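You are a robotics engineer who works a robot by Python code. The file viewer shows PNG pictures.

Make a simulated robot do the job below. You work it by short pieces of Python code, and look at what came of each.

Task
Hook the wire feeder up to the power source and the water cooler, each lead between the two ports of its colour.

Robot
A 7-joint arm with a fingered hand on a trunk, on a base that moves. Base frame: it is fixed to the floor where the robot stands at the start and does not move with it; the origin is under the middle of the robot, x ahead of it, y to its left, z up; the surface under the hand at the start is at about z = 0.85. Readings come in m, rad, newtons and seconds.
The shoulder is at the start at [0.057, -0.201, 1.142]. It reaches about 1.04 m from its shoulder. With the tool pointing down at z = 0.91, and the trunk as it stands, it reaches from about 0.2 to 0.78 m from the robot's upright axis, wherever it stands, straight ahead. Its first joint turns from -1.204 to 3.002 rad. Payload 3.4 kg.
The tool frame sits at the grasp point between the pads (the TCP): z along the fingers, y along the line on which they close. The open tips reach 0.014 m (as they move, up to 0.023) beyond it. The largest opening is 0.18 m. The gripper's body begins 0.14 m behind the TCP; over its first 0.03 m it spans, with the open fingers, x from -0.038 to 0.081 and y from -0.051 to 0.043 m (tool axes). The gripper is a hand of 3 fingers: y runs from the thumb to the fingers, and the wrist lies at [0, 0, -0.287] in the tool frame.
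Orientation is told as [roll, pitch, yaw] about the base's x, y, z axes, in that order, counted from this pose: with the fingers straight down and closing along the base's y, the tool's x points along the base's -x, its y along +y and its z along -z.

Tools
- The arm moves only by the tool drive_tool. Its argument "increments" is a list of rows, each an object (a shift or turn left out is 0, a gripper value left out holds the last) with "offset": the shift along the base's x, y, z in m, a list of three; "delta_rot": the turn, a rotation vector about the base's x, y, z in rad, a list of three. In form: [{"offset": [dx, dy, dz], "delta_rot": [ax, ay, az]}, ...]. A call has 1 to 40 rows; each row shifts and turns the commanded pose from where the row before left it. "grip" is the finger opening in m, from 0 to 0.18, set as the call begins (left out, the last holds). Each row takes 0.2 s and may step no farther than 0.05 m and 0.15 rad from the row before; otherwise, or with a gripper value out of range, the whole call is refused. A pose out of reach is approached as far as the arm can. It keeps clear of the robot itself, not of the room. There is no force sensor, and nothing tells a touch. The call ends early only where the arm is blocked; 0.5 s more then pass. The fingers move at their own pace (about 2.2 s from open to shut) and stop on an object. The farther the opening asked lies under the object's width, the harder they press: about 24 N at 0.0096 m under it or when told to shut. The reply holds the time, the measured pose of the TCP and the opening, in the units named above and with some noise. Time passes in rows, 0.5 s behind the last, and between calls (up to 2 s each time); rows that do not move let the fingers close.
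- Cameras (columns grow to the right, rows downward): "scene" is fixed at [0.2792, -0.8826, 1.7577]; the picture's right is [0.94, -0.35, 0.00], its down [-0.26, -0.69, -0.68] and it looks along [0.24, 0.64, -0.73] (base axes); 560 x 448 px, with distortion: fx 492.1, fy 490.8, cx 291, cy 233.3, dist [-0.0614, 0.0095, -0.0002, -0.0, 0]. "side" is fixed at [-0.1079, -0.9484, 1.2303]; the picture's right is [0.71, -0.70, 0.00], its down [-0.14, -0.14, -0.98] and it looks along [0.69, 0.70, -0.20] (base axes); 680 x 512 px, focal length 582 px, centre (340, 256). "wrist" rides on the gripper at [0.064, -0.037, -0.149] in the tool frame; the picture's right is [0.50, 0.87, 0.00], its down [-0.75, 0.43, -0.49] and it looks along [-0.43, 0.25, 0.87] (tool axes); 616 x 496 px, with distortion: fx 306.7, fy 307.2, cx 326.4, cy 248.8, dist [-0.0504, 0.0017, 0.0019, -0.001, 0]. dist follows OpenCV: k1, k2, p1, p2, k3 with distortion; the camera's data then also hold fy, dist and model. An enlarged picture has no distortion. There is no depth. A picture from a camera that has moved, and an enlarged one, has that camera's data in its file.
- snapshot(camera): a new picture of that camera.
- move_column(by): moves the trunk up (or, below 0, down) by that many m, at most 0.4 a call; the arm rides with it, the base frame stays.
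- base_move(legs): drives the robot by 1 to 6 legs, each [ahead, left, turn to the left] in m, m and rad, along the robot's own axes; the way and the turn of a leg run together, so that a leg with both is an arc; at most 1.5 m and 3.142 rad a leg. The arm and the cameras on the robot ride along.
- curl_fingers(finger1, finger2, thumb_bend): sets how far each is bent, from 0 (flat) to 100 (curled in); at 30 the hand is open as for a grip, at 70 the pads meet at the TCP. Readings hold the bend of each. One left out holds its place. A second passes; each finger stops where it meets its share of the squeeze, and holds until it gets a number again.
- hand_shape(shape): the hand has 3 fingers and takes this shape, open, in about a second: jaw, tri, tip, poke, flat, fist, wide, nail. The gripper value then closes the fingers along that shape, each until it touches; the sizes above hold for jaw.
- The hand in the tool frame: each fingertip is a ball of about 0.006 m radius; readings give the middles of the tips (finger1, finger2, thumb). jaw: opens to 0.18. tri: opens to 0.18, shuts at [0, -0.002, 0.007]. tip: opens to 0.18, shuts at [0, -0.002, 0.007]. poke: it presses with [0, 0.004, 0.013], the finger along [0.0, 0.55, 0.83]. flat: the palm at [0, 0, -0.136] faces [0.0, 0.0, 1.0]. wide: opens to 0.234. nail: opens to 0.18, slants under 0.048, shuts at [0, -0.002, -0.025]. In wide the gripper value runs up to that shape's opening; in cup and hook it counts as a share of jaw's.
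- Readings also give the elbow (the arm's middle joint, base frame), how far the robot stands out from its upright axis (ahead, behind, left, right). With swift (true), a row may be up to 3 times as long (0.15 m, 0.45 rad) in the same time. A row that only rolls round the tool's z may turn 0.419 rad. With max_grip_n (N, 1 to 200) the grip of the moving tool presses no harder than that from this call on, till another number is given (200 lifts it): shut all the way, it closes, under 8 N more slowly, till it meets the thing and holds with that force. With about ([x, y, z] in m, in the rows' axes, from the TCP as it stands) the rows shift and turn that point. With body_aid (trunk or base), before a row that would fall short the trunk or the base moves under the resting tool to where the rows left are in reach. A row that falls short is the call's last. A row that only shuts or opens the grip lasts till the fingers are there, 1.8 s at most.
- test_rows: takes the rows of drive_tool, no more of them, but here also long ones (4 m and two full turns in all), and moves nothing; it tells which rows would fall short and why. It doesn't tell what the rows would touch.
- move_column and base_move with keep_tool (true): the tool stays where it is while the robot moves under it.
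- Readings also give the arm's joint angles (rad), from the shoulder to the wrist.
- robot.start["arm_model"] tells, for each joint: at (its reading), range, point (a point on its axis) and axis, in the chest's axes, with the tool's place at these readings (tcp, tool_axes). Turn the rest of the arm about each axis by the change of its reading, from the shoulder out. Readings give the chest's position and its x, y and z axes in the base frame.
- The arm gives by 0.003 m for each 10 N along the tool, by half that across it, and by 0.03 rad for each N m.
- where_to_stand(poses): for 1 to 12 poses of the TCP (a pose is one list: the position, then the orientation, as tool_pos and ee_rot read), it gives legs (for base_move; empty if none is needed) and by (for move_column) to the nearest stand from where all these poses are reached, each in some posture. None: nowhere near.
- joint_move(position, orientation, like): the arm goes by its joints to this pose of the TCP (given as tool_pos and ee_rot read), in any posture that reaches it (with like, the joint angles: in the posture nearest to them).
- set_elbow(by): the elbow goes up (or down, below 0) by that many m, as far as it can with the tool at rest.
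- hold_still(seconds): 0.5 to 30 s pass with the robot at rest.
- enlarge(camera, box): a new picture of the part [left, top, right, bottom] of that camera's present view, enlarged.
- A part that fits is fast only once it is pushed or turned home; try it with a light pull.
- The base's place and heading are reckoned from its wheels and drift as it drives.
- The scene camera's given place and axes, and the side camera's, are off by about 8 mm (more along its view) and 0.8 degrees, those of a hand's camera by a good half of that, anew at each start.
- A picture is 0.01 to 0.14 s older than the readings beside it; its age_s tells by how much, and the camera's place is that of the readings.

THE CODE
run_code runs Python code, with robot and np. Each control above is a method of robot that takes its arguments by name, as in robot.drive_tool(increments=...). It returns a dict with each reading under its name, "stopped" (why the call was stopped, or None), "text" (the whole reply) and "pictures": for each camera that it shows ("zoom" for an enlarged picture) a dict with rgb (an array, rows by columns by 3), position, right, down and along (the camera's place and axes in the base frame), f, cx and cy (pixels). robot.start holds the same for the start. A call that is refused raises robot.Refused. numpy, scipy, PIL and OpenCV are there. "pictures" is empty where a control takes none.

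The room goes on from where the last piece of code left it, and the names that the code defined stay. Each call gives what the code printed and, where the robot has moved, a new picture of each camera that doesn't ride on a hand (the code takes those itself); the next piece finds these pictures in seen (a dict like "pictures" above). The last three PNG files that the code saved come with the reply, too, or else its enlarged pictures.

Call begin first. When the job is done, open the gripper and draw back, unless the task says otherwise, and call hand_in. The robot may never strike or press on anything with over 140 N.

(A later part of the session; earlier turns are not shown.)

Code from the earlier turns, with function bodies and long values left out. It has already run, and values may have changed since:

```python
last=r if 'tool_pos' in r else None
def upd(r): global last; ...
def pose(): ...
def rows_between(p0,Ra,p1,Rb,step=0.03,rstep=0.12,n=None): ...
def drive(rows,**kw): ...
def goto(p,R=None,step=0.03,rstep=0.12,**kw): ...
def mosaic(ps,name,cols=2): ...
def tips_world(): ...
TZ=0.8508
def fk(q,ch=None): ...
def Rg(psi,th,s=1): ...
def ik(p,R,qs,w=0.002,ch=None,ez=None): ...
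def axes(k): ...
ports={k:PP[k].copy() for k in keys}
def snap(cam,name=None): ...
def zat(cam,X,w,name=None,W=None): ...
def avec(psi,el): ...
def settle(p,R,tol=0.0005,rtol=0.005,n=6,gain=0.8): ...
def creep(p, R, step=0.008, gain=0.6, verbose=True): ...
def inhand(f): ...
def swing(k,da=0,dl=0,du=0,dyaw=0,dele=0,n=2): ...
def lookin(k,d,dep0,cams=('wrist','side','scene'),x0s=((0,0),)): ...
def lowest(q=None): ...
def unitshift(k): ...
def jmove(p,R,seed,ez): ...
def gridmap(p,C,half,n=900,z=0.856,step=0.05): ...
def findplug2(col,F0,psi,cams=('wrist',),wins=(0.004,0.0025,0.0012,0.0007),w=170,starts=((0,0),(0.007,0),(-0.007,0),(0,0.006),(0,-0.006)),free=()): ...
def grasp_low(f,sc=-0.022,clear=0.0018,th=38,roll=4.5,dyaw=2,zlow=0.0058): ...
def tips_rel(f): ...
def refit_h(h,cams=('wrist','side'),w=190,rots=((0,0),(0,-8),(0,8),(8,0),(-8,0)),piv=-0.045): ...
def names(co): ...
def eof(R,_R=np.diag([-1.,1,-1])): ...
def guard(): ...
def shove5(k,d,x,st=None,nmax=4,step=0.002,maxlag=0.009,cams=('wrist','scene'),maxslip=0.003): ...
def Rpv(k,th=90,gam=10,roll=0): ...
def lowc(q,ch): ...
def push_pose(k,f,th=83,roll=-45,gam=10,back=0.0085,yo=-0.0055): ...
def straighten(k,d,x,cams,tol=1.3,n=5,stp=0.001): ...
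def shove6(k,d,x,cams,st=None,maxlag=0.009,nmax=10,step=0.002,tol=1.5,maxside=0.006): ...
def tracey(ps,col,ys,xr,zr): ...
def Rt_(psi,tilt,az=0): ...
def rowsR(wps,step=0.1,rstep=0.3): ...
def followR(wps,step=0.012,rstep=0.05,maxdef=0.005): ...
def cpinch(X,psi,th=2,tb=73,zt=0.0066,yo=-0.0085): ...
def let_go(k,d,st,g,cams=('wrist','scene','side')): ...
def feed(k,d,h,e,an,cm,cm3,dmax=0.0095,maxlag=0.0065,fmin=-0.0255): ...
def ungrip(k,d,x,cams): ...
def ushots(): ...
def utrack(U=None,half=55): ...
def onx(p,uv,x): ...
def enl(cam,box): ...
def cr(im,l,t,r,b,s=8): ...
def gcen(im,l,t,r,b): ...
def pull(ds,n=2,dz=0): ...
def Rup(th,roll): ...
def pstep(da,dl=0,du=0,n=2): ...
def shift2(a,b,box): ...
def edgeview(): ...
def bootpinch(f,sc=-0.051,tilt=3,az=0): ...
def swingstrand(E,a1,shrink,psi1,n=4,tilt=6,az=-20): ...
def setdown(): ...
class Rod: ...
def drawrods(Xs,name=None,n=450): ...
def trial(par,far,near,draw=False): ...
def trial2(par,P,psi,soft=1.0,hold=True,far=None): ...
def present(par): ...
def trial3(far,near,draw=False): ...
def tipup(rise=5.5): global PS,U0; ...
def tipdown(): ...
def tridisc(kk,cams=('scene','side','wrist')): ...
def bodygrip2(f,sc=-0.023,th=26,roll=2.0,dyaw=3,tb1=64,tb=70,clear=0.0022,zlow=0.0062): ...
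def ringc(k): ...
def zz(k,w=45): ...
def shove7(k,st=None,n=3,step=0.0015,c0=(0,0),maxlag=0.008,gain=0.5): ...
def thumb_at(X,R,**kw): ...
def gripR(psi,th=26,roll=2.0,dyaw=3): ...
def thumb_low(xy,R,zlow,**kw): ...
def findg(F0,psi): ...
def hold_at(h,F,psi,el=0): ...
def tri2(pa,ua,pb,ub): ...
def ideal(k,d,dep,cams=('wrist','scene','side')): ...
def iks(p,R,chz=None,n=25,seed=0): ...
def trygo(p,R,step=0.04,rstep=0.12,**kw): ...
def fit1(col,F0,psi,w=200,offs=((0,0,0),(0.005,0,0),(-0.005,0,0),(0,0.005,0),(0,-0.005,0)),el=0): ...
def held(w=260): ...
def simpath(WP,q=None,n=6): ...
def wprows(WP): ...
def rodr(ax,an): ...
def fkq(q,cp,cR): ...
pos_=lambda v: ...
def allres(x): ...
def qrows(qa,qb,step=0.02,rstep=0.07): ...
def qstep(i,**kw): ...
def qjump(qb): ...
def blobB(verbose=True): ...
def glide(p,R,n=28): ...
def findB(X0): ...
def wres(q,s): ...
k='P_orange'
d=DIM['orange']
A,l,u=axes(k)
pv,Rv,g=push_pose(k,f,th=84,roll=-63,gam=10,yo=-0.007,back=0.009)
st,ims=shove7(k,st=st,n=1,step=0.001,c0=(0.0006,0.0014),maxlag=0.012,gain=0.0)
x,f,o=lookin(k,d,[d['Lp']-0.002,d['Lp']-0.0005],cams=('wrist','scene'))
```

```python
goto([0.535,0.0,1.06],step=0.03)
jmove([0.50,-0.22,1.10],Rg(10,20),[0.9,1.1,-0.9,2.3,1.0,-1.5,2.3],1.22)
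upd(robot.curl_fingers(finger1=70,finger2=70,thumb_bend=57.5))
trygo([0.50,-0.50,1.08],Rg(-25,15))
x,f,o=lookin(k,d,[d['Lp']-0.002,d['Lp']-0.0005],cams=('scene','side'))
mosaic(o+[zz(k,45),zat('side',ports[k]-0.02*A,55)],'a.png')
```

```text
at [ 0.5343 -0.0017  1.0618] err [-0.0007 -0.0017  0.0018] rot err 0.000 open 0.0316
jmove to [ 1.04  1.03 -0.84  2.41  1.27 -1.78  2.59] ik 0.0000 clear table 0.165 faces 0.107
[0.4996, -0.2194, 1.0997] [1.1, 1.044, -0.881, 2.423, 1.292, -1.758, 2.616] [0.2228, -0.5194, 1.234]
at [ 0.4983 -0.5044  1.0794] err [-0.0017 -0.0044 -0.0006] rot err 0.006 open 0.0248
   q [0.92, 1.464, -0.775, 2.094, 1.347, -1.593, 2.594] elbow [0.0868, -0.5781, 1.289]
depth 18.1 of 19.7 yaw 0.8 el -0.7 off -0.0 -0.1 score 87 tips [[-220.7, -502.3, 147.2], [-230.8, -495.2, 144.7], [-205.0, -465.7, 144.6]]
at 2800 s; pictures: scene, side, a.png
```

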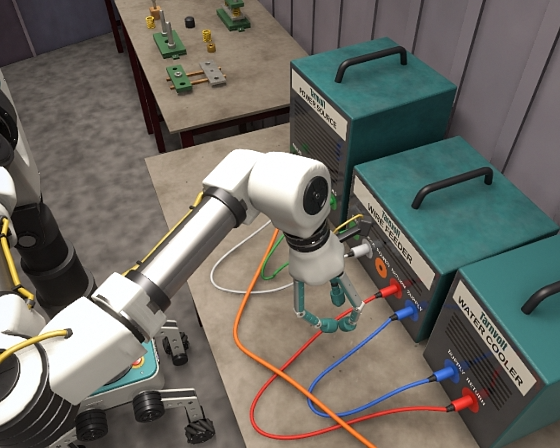

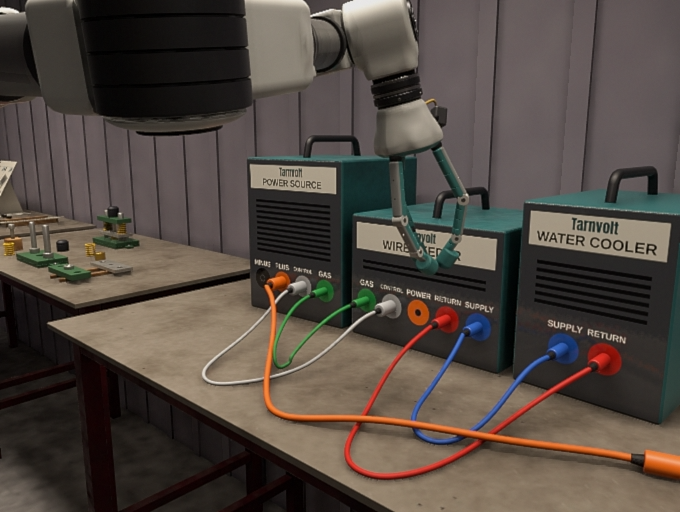

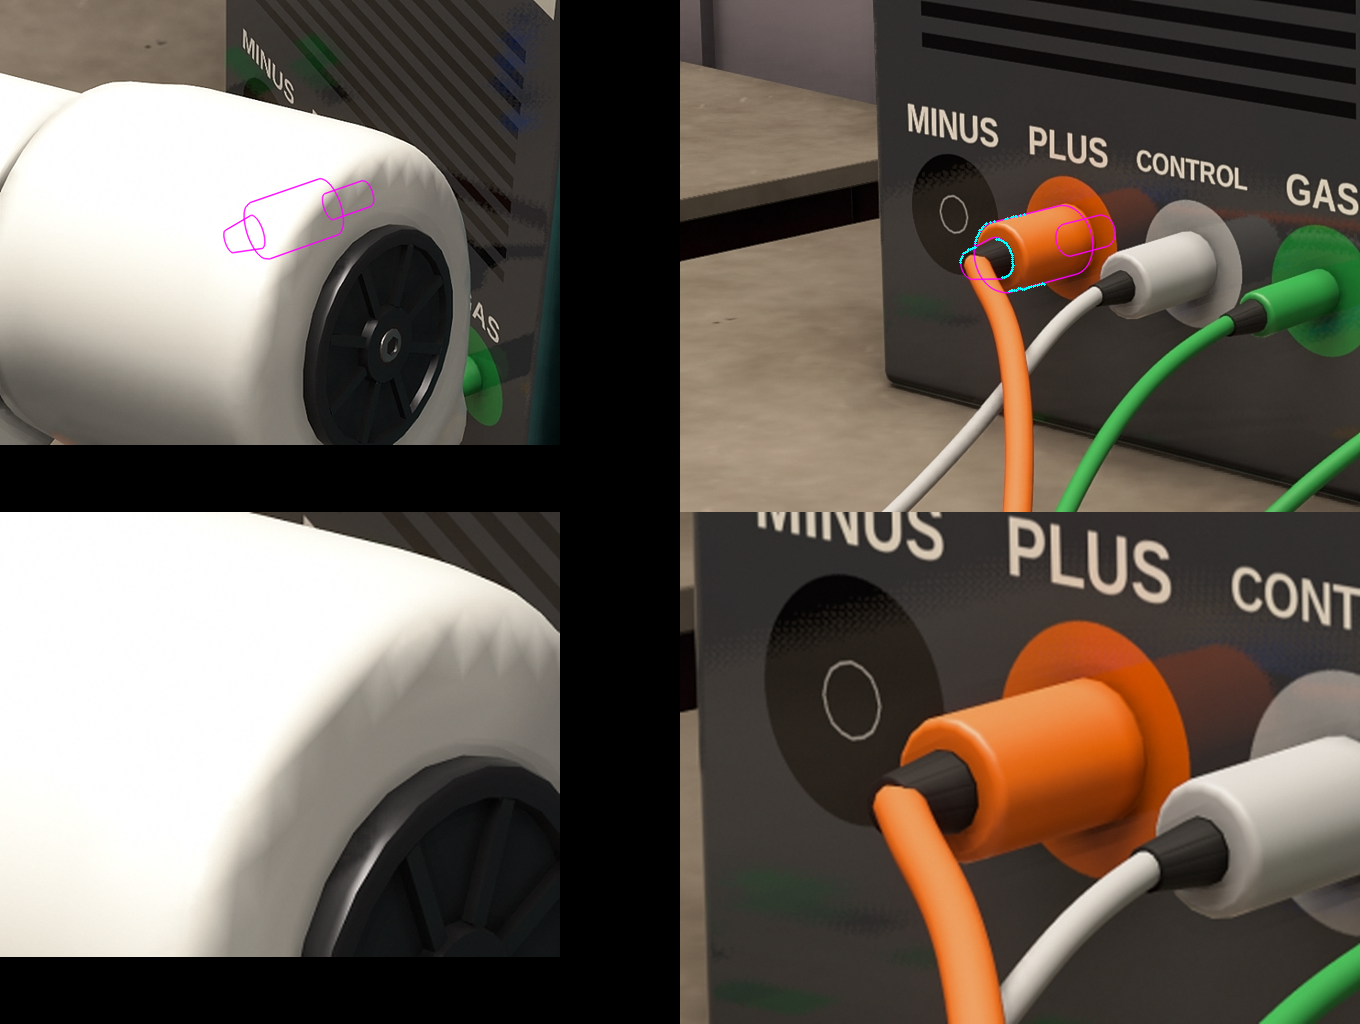

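```python
upd(robot.curl_fingers(finger1=70,finger2=70,thumb_bend=52))
trygo([0.52,-0.70,0.99],Rg(-48,25))
x,f,o=lookin(k,d,[d['Lp']-0.002,d['Lp']-0.0005],cams=('scene','side'))
W_=snap('wrist');mosaic([W_,gridmap(W_,[0.56,-0.76],0.14,n=560,z=0.864,step=0.02)]+o,'a.png')
```

```text
at [ 0.5189 -0.6956  0.9931] err [-0.0011  0.0044  0.0031] rot err 0.006 open 0.0356
   q [0.726, 1.51, -0.876, 1.737, 1.093, -1.222, 2.721] elbow [0.068, -0.5839, 1.2876]
depth 19.4 of 19.7 yaw -0.8 el 2.2 off 0.0 1.7 score 149 tips [[-226.5, -696.7, 62.4], [-234.3, -687.8, 58.3], [-188.1, -663.0, 59.4]]
at 2803 s; pictures: scene, side, a.png
```

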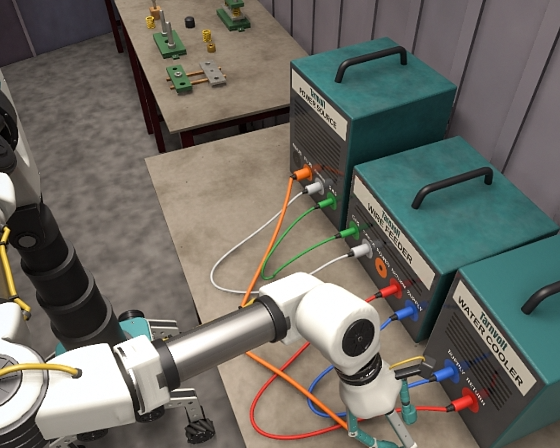

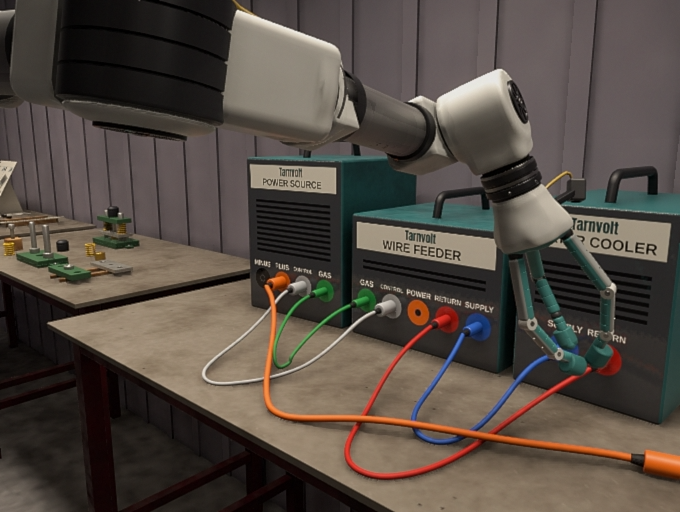

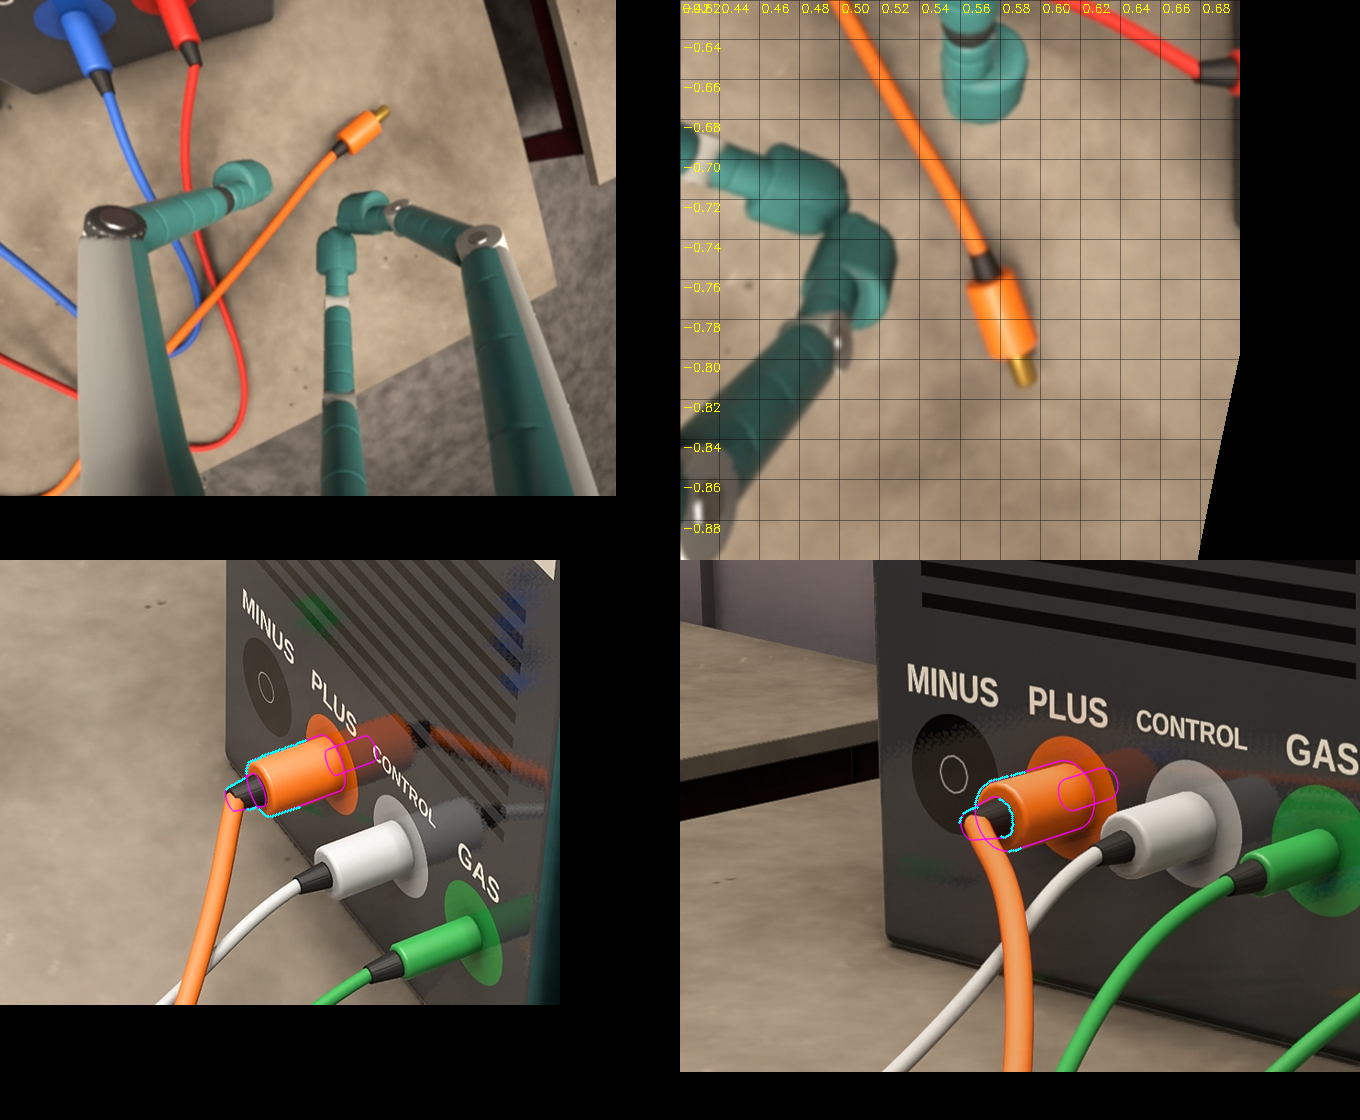

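```python
f0=dict(F=np.array([0.587,-0.795,TZ+d['r']]),psi=-68,d=d)
pg,Rq=grasp_low(f0,sc=-0.024,th=30,roll=2.0,clear=0.0025,zlow=0.0062,dyaw=3)
q_=np.array(last['joint angles'])
for ez in (1.1,1.15,1.2,1.25,1.3):
    qq,e_,_=ik(pg,Rq,q_,ez=ez);print(ez,qq.round(2),round(e_,4),fk(qq)[2][3].round(3))
pc,Rc=pose();print(robot.test_rows(increments=rows_between(pc,Rc,pg+[0,0,0.05],Rq,0.02,0.1)+[{'offset':[0,0,-0.01]}]*5)['text'])
```

```text
1.1 [ 0.52  0.86 -0.26  1.11  0.42 -1.32  2.56] 0.0 [ 0.174 -0.493  1.101]
1.15 [ 0.61  1.05 -0.64  1.16  0.66 -1.22  2.75] 0.0 [ 0.16  -0.53   1.151]
1.2 [ 0.84  1.17 -1.11  1.19  0.85 -1.11  2.89] 0.0 [ 0.162 -0.55   1.2  ]
1.25 [ 1.15  1.21 -1.59  1.21  0.99 -1.    2.98] 0.0012 [ 0.172 -0.556  1.239]
1.3 [ 1.29  1.2  -1.79  1.19  1.07 -0.95  2.98] 0.006 [ 0.18  -0.555  1.255]
every row is in reach
fingertips at the last pose, as now bent (base frame): [[0.563, -0.787, 0.864], [0.557, -0.778, 0.859], [0.606, -0.761, 0.859]]
at 2803 s; pictures: scene, side
```

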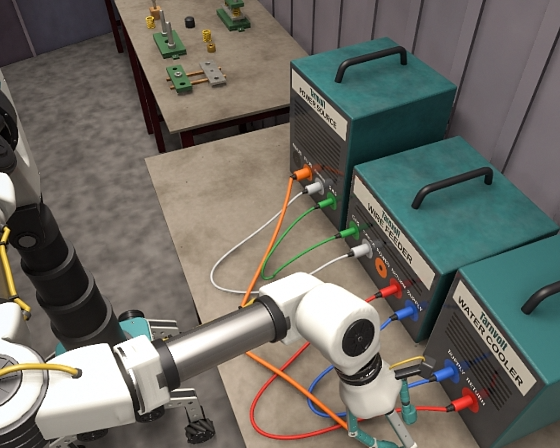

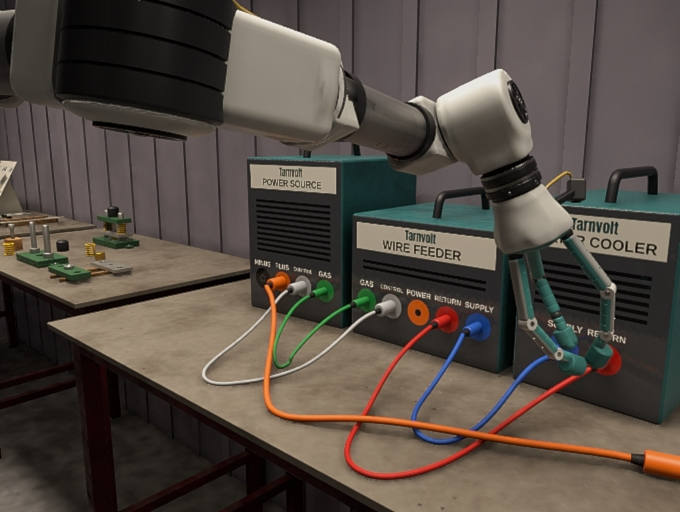

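```python
goto(pg+[0,0,0.05],Rq,step=0.02,rstep=0.1);print(last['joint angles'],last['elbow'],lowest())
f,o=findplug2('orange',(0.587,-0.795),-68,cams=('wrist',),w=200)
mosaic(o+[snap('wrist')],'a.png')
```

```text
at [ 0.5625 -0.7763  0.9202] err [ 0.0027 -0.0004  0.0014] rot err 0.004 open 0.0356
[0.824, 1.21, -0.981, 1.281, 0.841, -1.222, 2.855] [0.1516, -0.5504, 1.2152] {'elbow': 0.267, 'wrist': 0.251, 'fore': 0.233}
F [ 0.5877 -0.7923  0.8637] psi -69.8 el -0.0 n [247] med 0.05 {'r': 0.0129, 'Lb': 0.0364, 'rp': 0.006, 'Lp': 0.0197, 'rb0': 0.0075, 'rb1': 0.0051, 'Lboot': 0.0133, 'id': 1.0}
at 2805 s; pictures: scene, side, a.png
```

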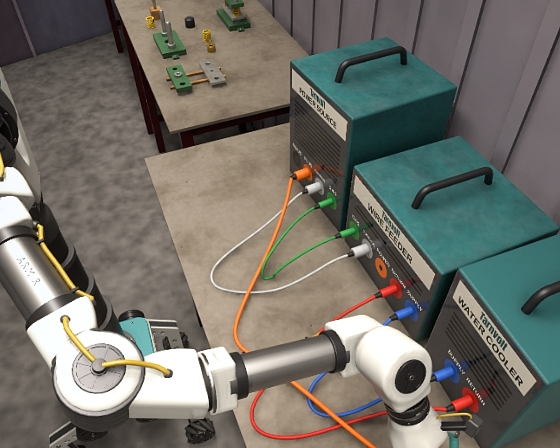

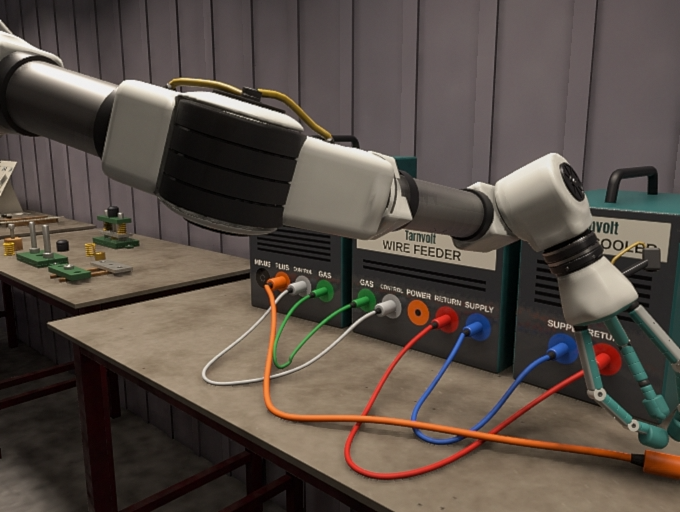

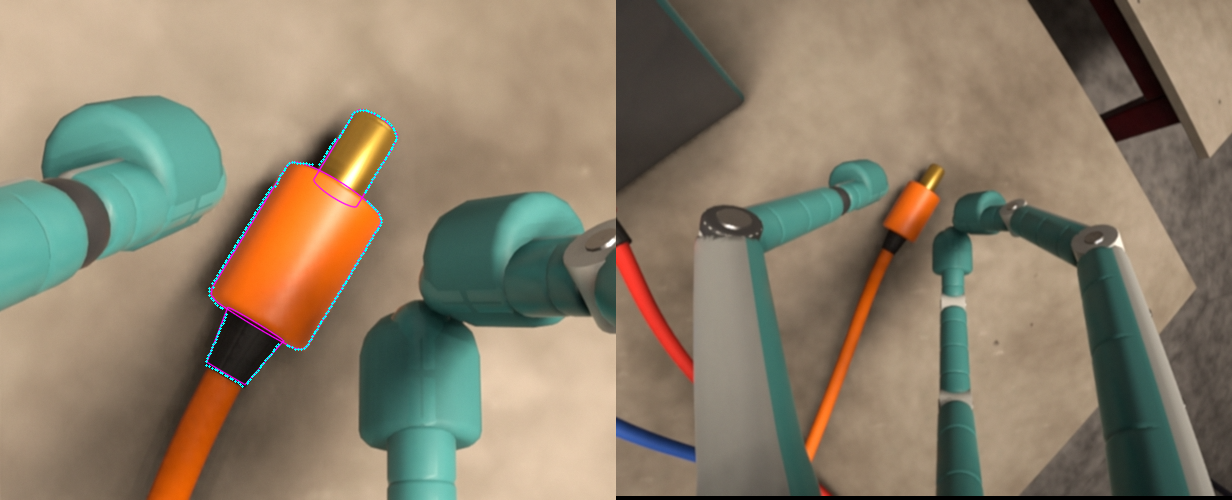

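```python
pg,Rq=grasp_low(f,sc=-0.0235,th=30,roll=2.0,clear=0.0025,zlow=0.0062,dyaw=3);pg[2]+=0.0004
goto(pg+[0,0,0.026],Rq,step=0.015)
ok=creep(pg,Rq,step=0.007,verbose=False);settle(pg,Rq,tol=0.0008,n=2,gain=0.6)
print(ok,tips_rel(f),(tips_world()[:,2]-TZ).round(4),lowest(),last['joint angles'])
f1,o=findplug2('orange',f['F'][:2],f['psi'],cams=('wrist',),w=200);print(tips_rel(f1))
f3,o3=fit1('orange',f1['F'],f1['psi'],offs=((0,0,0),))
mosaic(o+[zat('side',f['F']-0.02*f['a'],114)],'a.png')
```

```text
at [ 0.5616 -0.7745  0.8933] err [ 0.0004 -0.0016 -0.0019] rot err 0.004 open 0.0356
settled 1 err mm [-0.4 -0.7  0.9] rot [-0.004  0.002  0.003]
True [[-18.4, -20.3, 1.4], [-29.7, -22.3, -3.5], [-26.1, 30.1, -3.6]] [0.0143 0.0093 0.0093] {'elbow': 0.244, 'wrist': 0.2, 'fore': 0.182} [0.764, 1.148, -0.984, 1.211, 0.799, -1.164, 2.915]
F [ 0.5886 -0.7915  0.8637] psi -70.0 el -0.0 n [237] med 0.03 {'r': 0.0129, 'Lb': 0.0364, 'rp': 0.006, 'Lp': 0.0197, 'rb0': 0.0075, 'rb1': 0.0051, 'Lboot': 0.0133, 'id': 1.0}
[[-17.9, -21.5, 1.4], [-29.2, -23.6, -3.5], [-25.7, 28.8, -3.6]]
F [ 0.5886 -0.7916  0.8635] psi -70.2 el -1.4 [237] 0.08 tips [[-17.8, -21.5, 1.4], [-29.2, -23.6, -3.5], [-25.9, 28.8, -3.6]]
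at 2811 s; pictures: scene, side, a.png
```

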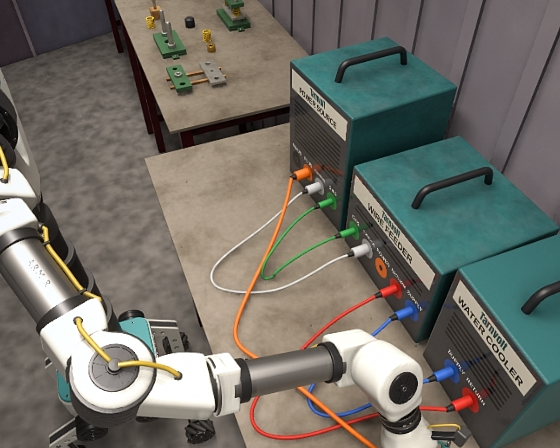

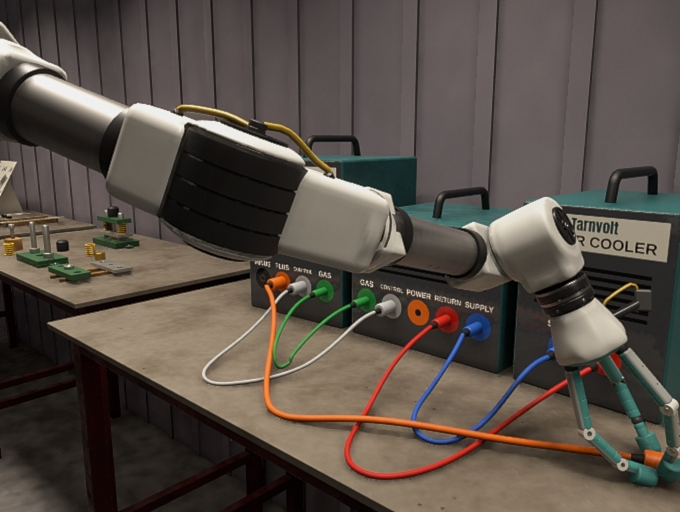

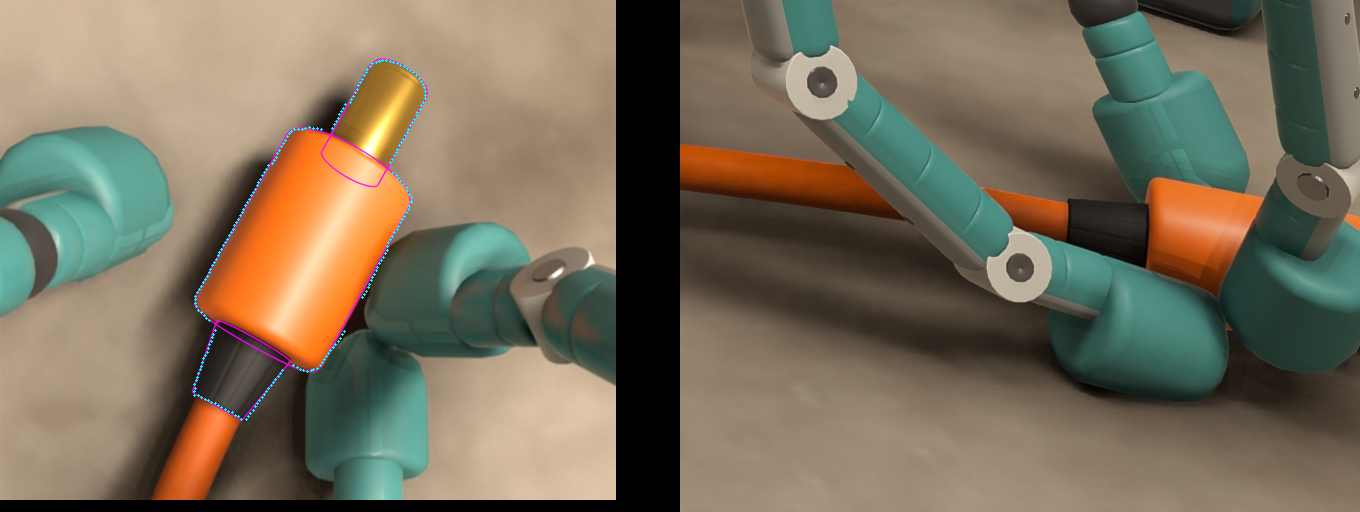

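```python
f=f1;a_=avec(np.radians(f['psi']),0);l_=np.array([-a_[1],a_[0],0])
drive([{'offset':(0.0015*l_+0.001*a_+[0,0,0.0006]).tolist()}])
upd(robot.curl_fingers(thumb_bend=56));print(tips_rel(f),last['fingertips'],last['bend'])
upd(robot.curl_fingers(thumb_bend=68));print(last['fingertips'],last['bend'],tips_rel(f))
h=inhand(f);ft=np.array(last['fingertips']);h['F'][1]=(ft[:2,1].mean()+ft[2,1])/2+0.001
drive([{'offset':(-0.001*a_+[0,0,0.002]).tolist()}]*2+[{'offset':(-0.002*a_+[0,0,0.003]).tolist()}]*4);print(last['fingertips'],last['bend'])
h,f2,o=refit_h(h,cams=('wrist','side'))
mosaic(o,'a.png')
```

```text
[[-18.3, -20.2, 4.0], [-29.6, -22.3, -0.9], [-26.1, 21.0, -1.6]] [[0.0065, 0.0031, 0.0075], [-0.0059, 0.0044, 0.0062], [-0.0005, -0.0386, 0.0084]] [70.0, 70.0, 56.0]
[[0.0064, 0.0045, 0.0074], [-0.0054, 0.0027, 0.0077], [0.0001, -0.0292, 0.0112]] [70.0, 70.0, 63.0] [[-18.0, -21.3, 5.9], [-28.1, -20.2, -0.3], [-23.4, 12.0, -1.5]]
[[0.0058, 0.0027, 0.0069], [-0.0062, 0.0001, 0.0085], [-0.0004, -0.0322, 0.0115]] [70.0, 70.0, 63.0]
plug F [ 0.5815 -0.7849  0.8758] psi -72.9 el 1.5 n [216, 82] med 0.10 tilt 28.5 skew 5.9
  tips in plug frame [[-18.6, -17.8, 6.8], [-28.6, -16.4, -0.4], [-25.4, 16.4, -1.2]] angles [21. -1. -4.] dist [19.  16.4 16.4]
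at 2815 s; pictures: scene, side, a.png
```

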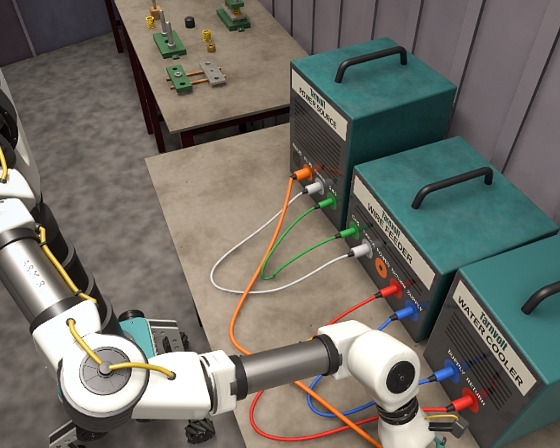

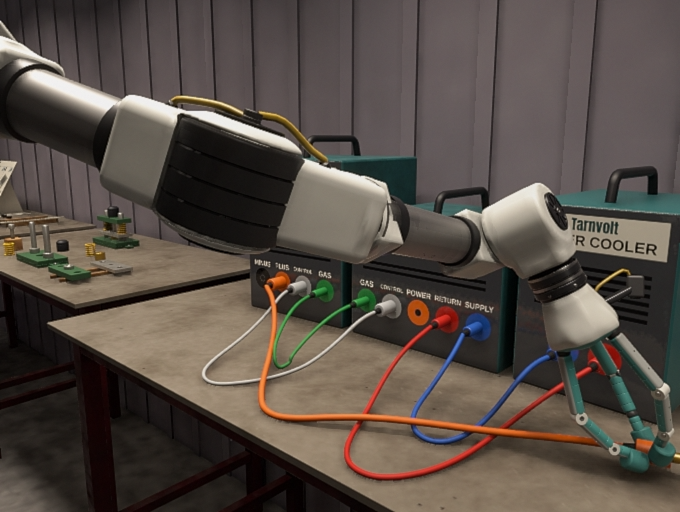

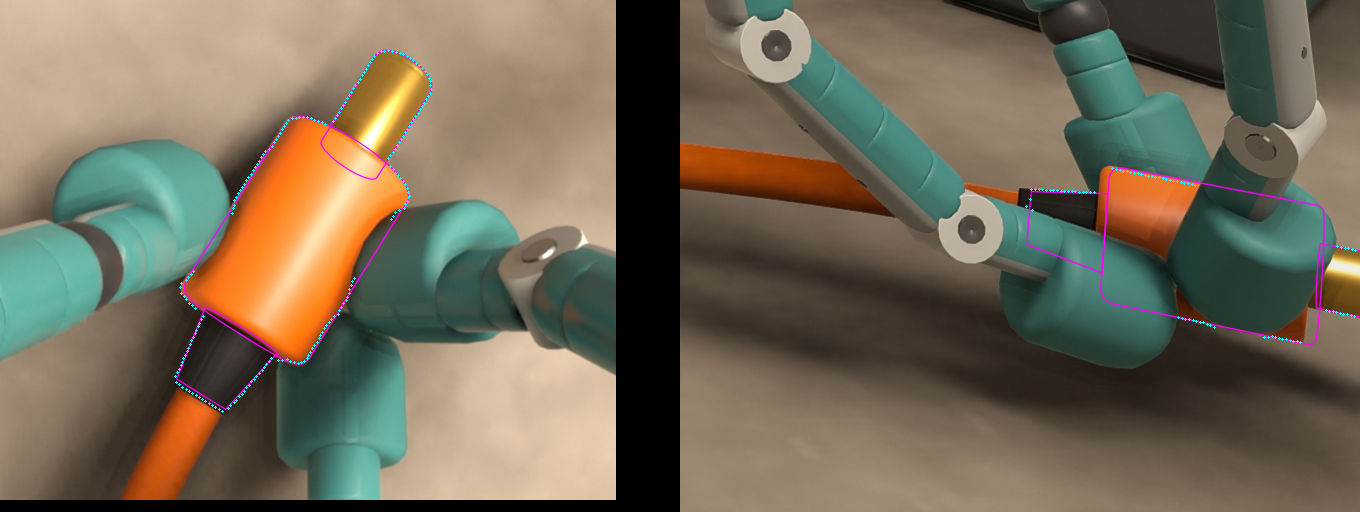

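```python
dz=TZ+d['r']+0.0003-f2['F'][2]
drive([{'offset':[0,0,dz/4]}]*4)
upd(robot.curl_fingers(thumb_bend=58));upd(robot.curl_fingers(thumb_bend=53))
drive([{'offset':(-0.003*l_).tolist()}])
f1,o=findplug2('orange',f2['F'][:2],f2['psi'],cams=('wrist',),w=200);print(tips_rel(f1))
f=f1
pg,Rq=grasp_low(f,sc=-0.0235,th=30,roll=2.0,clear=0.0018,zlow=0.0062,dyaw=3);pg[2]-=0.0015
goto(pg,Rq,step=0.003);settle(pg,Rq,tol=0.0008,n=2,gain=0.6)
f1,o=findplug2('orange',f['F'][:2],f['psi'],cams=('wrist',),w=200);print(tips_rel(f1),(tips_world()[:,2]-TZ).round(4))
mosaic(o+[zat('side',f['F']-0.02*f['a'],114)],'a.png')
```

```text
F [ 0.5847 -0.7835  0.8637] psi -72.3 el -0.0 n [245] med 0.06 {'r': 0.0129, 'Lb': 0.0364, 'rp': 0.006, 'Lp': 0.0197, 'rb0': 0.0075, 'rb1': 0.0051, 'Lboot': 0.0133, 'id': 1.0}
[[-16.9, -24.0, 6.8], [-28.4, -26.4, 1.5], [-28.6, 21.9, 3.2]]
at [ 0.5604 -0.7622  0.8681] err [ 0.0012 -0.0003 -0.    ] rot err 0.008 open 0.033
settled 1 err mm [ 1.3 -0.2  0.4] rot [-0.001  0.004  0.007]
F [ 0.5851 -0.7819  0.8637] psi -72.7 el -0.0 n [243] med 0.05 {'r': 0.0129, 'Lb': 0.0364, 'rp': 0.006, 'Lp': 0.0197, 'rb0': 0.0075, 'rb1': 0.0051, 'Lboot': 0.0133, 'id': 1.0}
[[-17.8, -23.5, -0.2], [-28.4, -24.4, -5.1], [-26.5, 23.9, -3.4]] [0.0127 0.0078 0.0095]
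at 2822 s; pictures: scene, side, a.png
```

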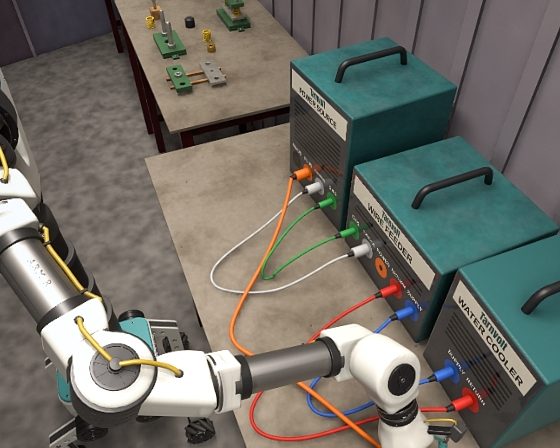

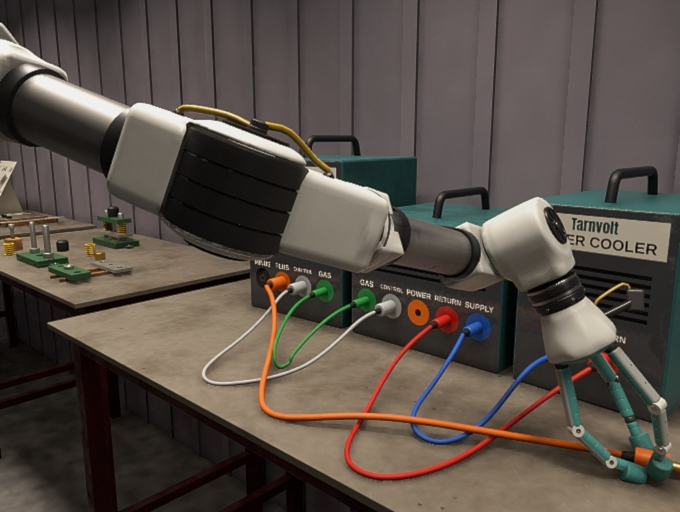

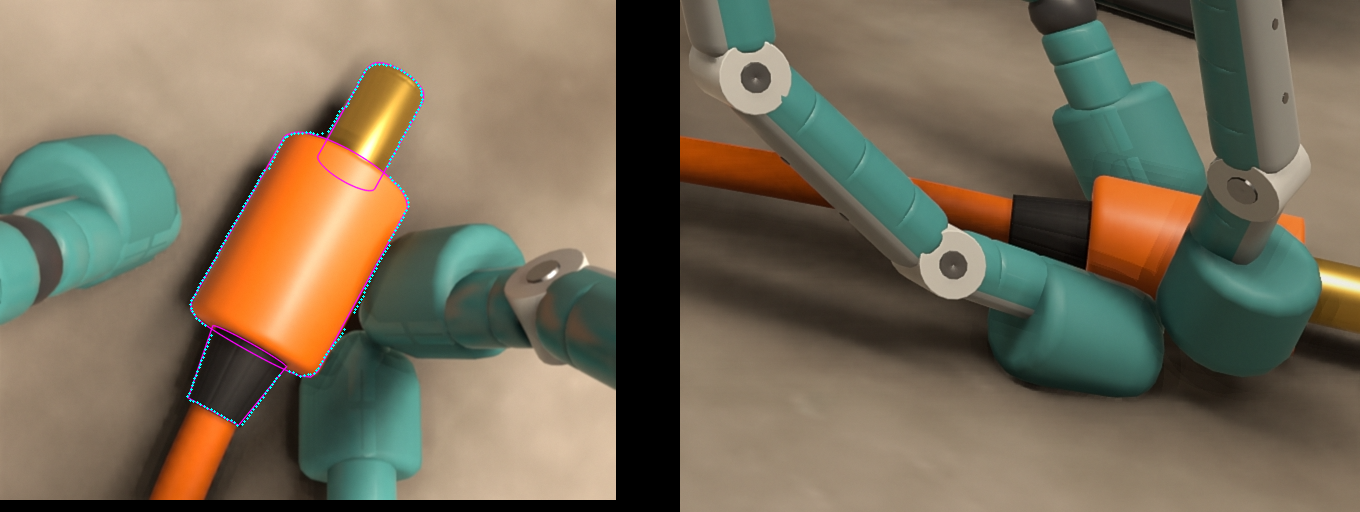

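```python
f=f1
upd(robot.curl_fingers(thumb_bend=56));print(tips_rel(f),last['fingertips'],last['bend'])
upd(robot.curl_fingers(thumb_bend=68));print(last['fingertips'],last['bend'],tips_rel(f))
h=inhand(f);ft=np.array(last['fingertips']);h['F'][1]=(ft[:2,1].mean()+ft[2,1])/2+0.001
drive([{'offset':(-0.001*a_+[0,0,0.002]).tolist()}]*2+[{'offset':(-0.001*a_+[0,0,0.003]).tolist()}]*4);print(last['fingertips'],last['bend'])
h,f2,o=refit_h(h,cams=('wrist','side'))
mosaic(o,'a.png')
```

```text
[[-17.7, -23.5, -0.1], [-28.3, -24.4, -5.0], [-24.9, 18.7, -3.0]] [[0.0059, 0.0039, 0.0084], [-0.0057, 0.0041, 0.0074], [0.0008, -0.0387, 0.0073]] [70.0, 70.0, 56.0]
[[0.0059, 0.0039, 0.0084], [-0.0062, 0.0028, 0.0082], [-0.0005, -0.0289, 0.0098]] [70.0, 70.0, 63.0] [[-17.8, -23.8, 0.1], [-28.4, -23.5, -5.8], [-24.4, 8.5, -5.3]]
[[0.0063, 0.0019, 0.0082], [-0.0056, 0.0024, 0.0086], [-0.0002, -0.0306, 0.0114]] [70.0, 70.0, 63.0]
plug F [ 0.5796 -0.7774  0.8787] psi -73.5 el 1.8 n [227, 132] med 0.14 tilt 28.3 skew 3.9
  tips in plug frame [[-17.6, -16.9, 2.4], [-27.9, -18.2, -3.6], [-24.1, 15.1, -4.5]] angles [  8. -11. -17.] dist [17.  18.6 15.7]
at 2825 s; pictures: scene, side, a.png
```

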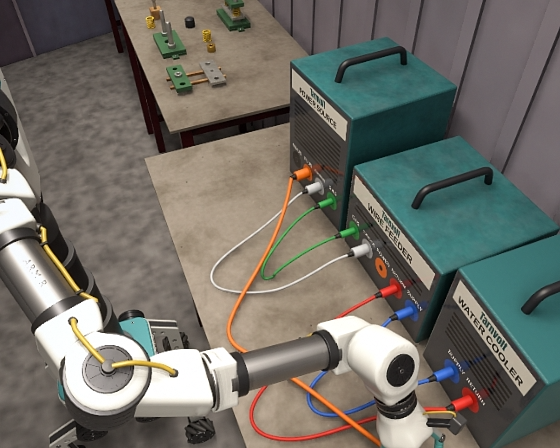

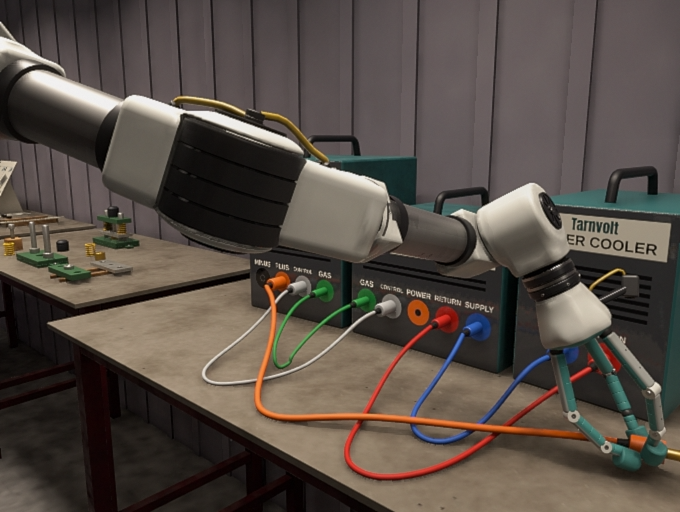

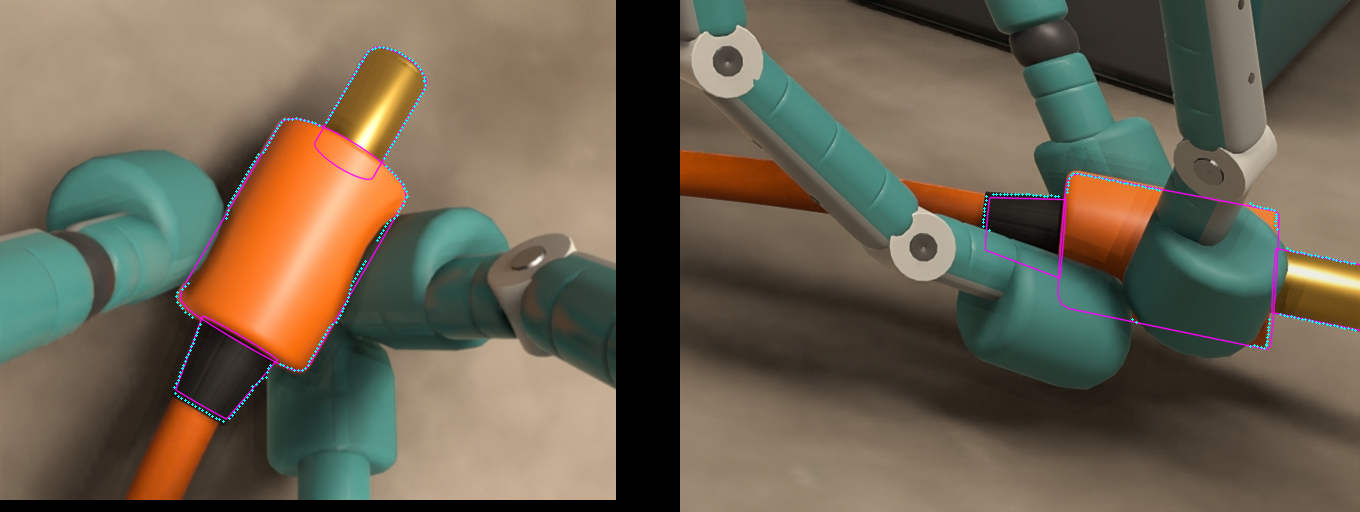

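```python
k='F_orange';A,l,u=axes(k)
trygo(*hold_at(h,[0.58,-0.755,0.96],-66),step=0.01,rstep=0.05);print(last['fingertips'])
trygo(*hold_at(h,[0.585,-0.68,1.02],-50),step=0.01,rstep=0.05);print(last['fingertips'])
h,f2,o=refit_h(h,cams=('wrist','side'))
mosaic(o+[snap('wrist')],'a.png')
```

```text
at [ 0.5549 -0.7382  0.9667] err [ 0.0003 -0.0016  0.0006] rot err 0.005 open 0.0184
   q [0.808, 1.312, -0.915, 1.494, 0.916, -1.304, 2.871] elbow [0.1252, -0.5647, 1.2424]
[[0.0059, 0.0019, 0.0068], [-0.0064, 0.0, 0.0075], [-0.0002, -0.0306, 0.0114]]
at [ 0.5548 -0.6691  1.0247] err [-0.0007  0.0002 -0.0014] rot err 0.006 open 0.0184
   q [0.801, 1.442, -0.869, 1.773, 1.002, -1.304, 2.752] elbow [0.0899, -0.5806, 1.2748]
[[0.0059, 0.0019, 0.0068], [-0.0064, 0.0, 0.0075], [-0.0002, -0.0306, 0.0114]]
plug F [ 0.5849 -0.6802  1.0217] psi -51.2 el 5.6 n [218, 116] med 0.15 tilt 23.0 skew 5.0
  tips in plug frame [[-18.8, -17.7, 1.7], [-30.0, -16.7, -3.8], [-25.5, 14.4, -4.6]] angles [  5. -13. -18.] dist [17.7 17.1 15.2]
at 2830 s; pictures: scene, side, a.png
```

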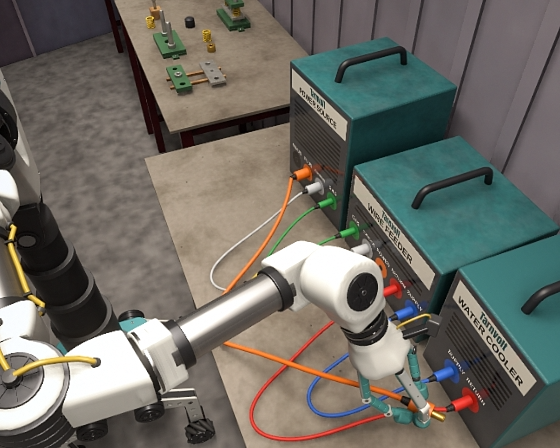

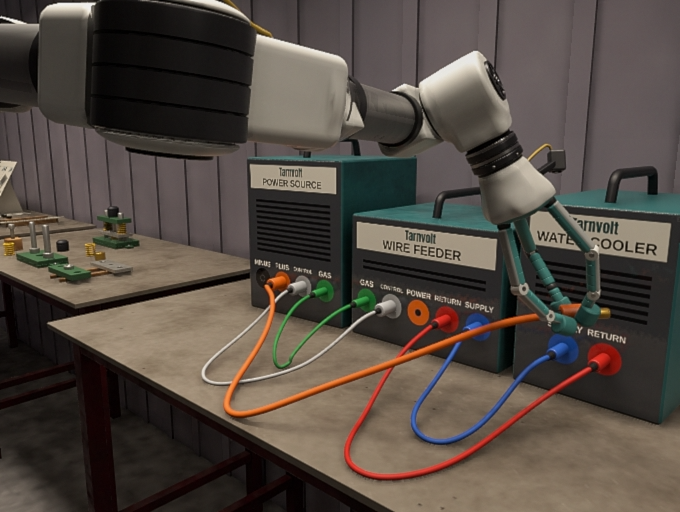

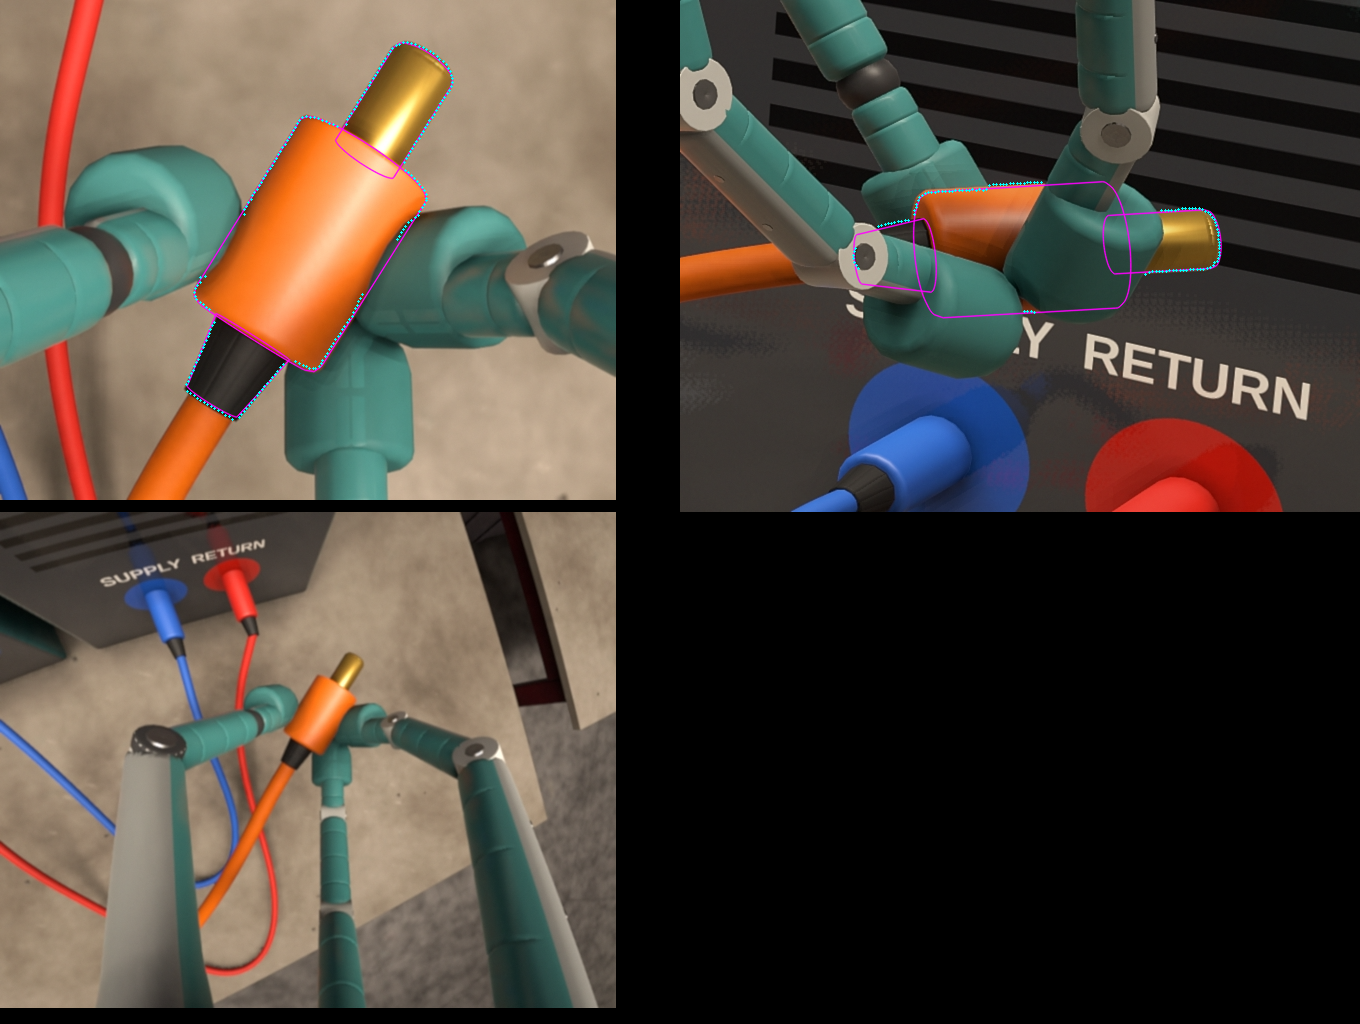

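```python
trygo(*hold_at(h,[0.61,-0.55,1.01],-32,el=6),step=0.01,rstep=0.05);print(last['fingertips'])
trygo(*hold_at(h,[0.615,-0.43,0.995],-13,el=6),step=0.01,rstep=0.05);print(last['fingertips'])
h,f2,o=refit_h(h,cams=('wrist','side'))
trygo(*hold_at(h,[0.615,-0.34,0.975],3,el=4),step=0.01,rstep=0.05);print(last['fingertips'])
h,f2,o=refit_h(h,cams=('wrist','side','scene'))
mosaic(o+[snap('wrist')],'a.png')
```

```text
at [ 0.579  -0.5482  1.0132] err [0.001  0.0012 0.0002] rot err 0.004 open 0.0184
   q [0.857, 1.412, -0.963, 1.97, 0.983, -1.258, 2.655] elbow [0.0989, -0.5788, 1.264]
[[0.0059, 0.0019, 0.0068], [-0.0064, 0.0, 0.0075], [-0.0002, -0.0306, 0.0114]]
at [ 0.5848 -0.4383  0.9975] err [ 0.0003  0.0016 -0.0005] rot err 0.004 open 0.0184
   q [0.826, 1.358, -0.969, 2.107, 0.965, -1.21, 2.503] elbow [0.1139, -0.5727, 1.2501]
[[0.0059, 0.0019, 0.0068], [-0.0064, 0.0, 0.0075], [-0.0002, -0.0306, 0.0114]]
plug F [ 0.6145 -0.4297  0.9979] psi -13.0 el 8.6 n [210, 49] med 0.08 tilt 20.4 skew 4.8
  tips in plug frame [[-18.7, -16.3, -0.7], [-30.1, -15.3, -5.6], [-25.6, 15.8, -6.9]] angles [ -2. -20. -24.] dist [16.3 16.3 17.3]
at [ 0.5888 -0.3566  0.9778] err [-0.0001 -0.0002  0.001 ] rot err 0.006 open 0.0183
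   q [0.866, 1.225, -0.977, 2.094, 1.061, -1.271, 2.26] elbow [0.1522, -0.5514, 1.2204]
[[0.0059, 0.0019, 0.0068], [-0.0064, 0.0, 0.0075], [-0.0002, -0.0306, 0.0114]]
plug F [ 0.6141 -0.339   0.9756] psi 3.1 el 5.0 n [216, 99, 109] med 0.09 tilt 19.3 skew 5.0
  tips in plug frame [[-17.9, -17.4, -0.0], [-29.4, -16.4, -4.7], [-25.0, 14.7, -6.1]] angles [ -0. -16. -22.] dist [17.4 17.1 15.9]
at 2838 s; pictures: scene, side, a.png
```

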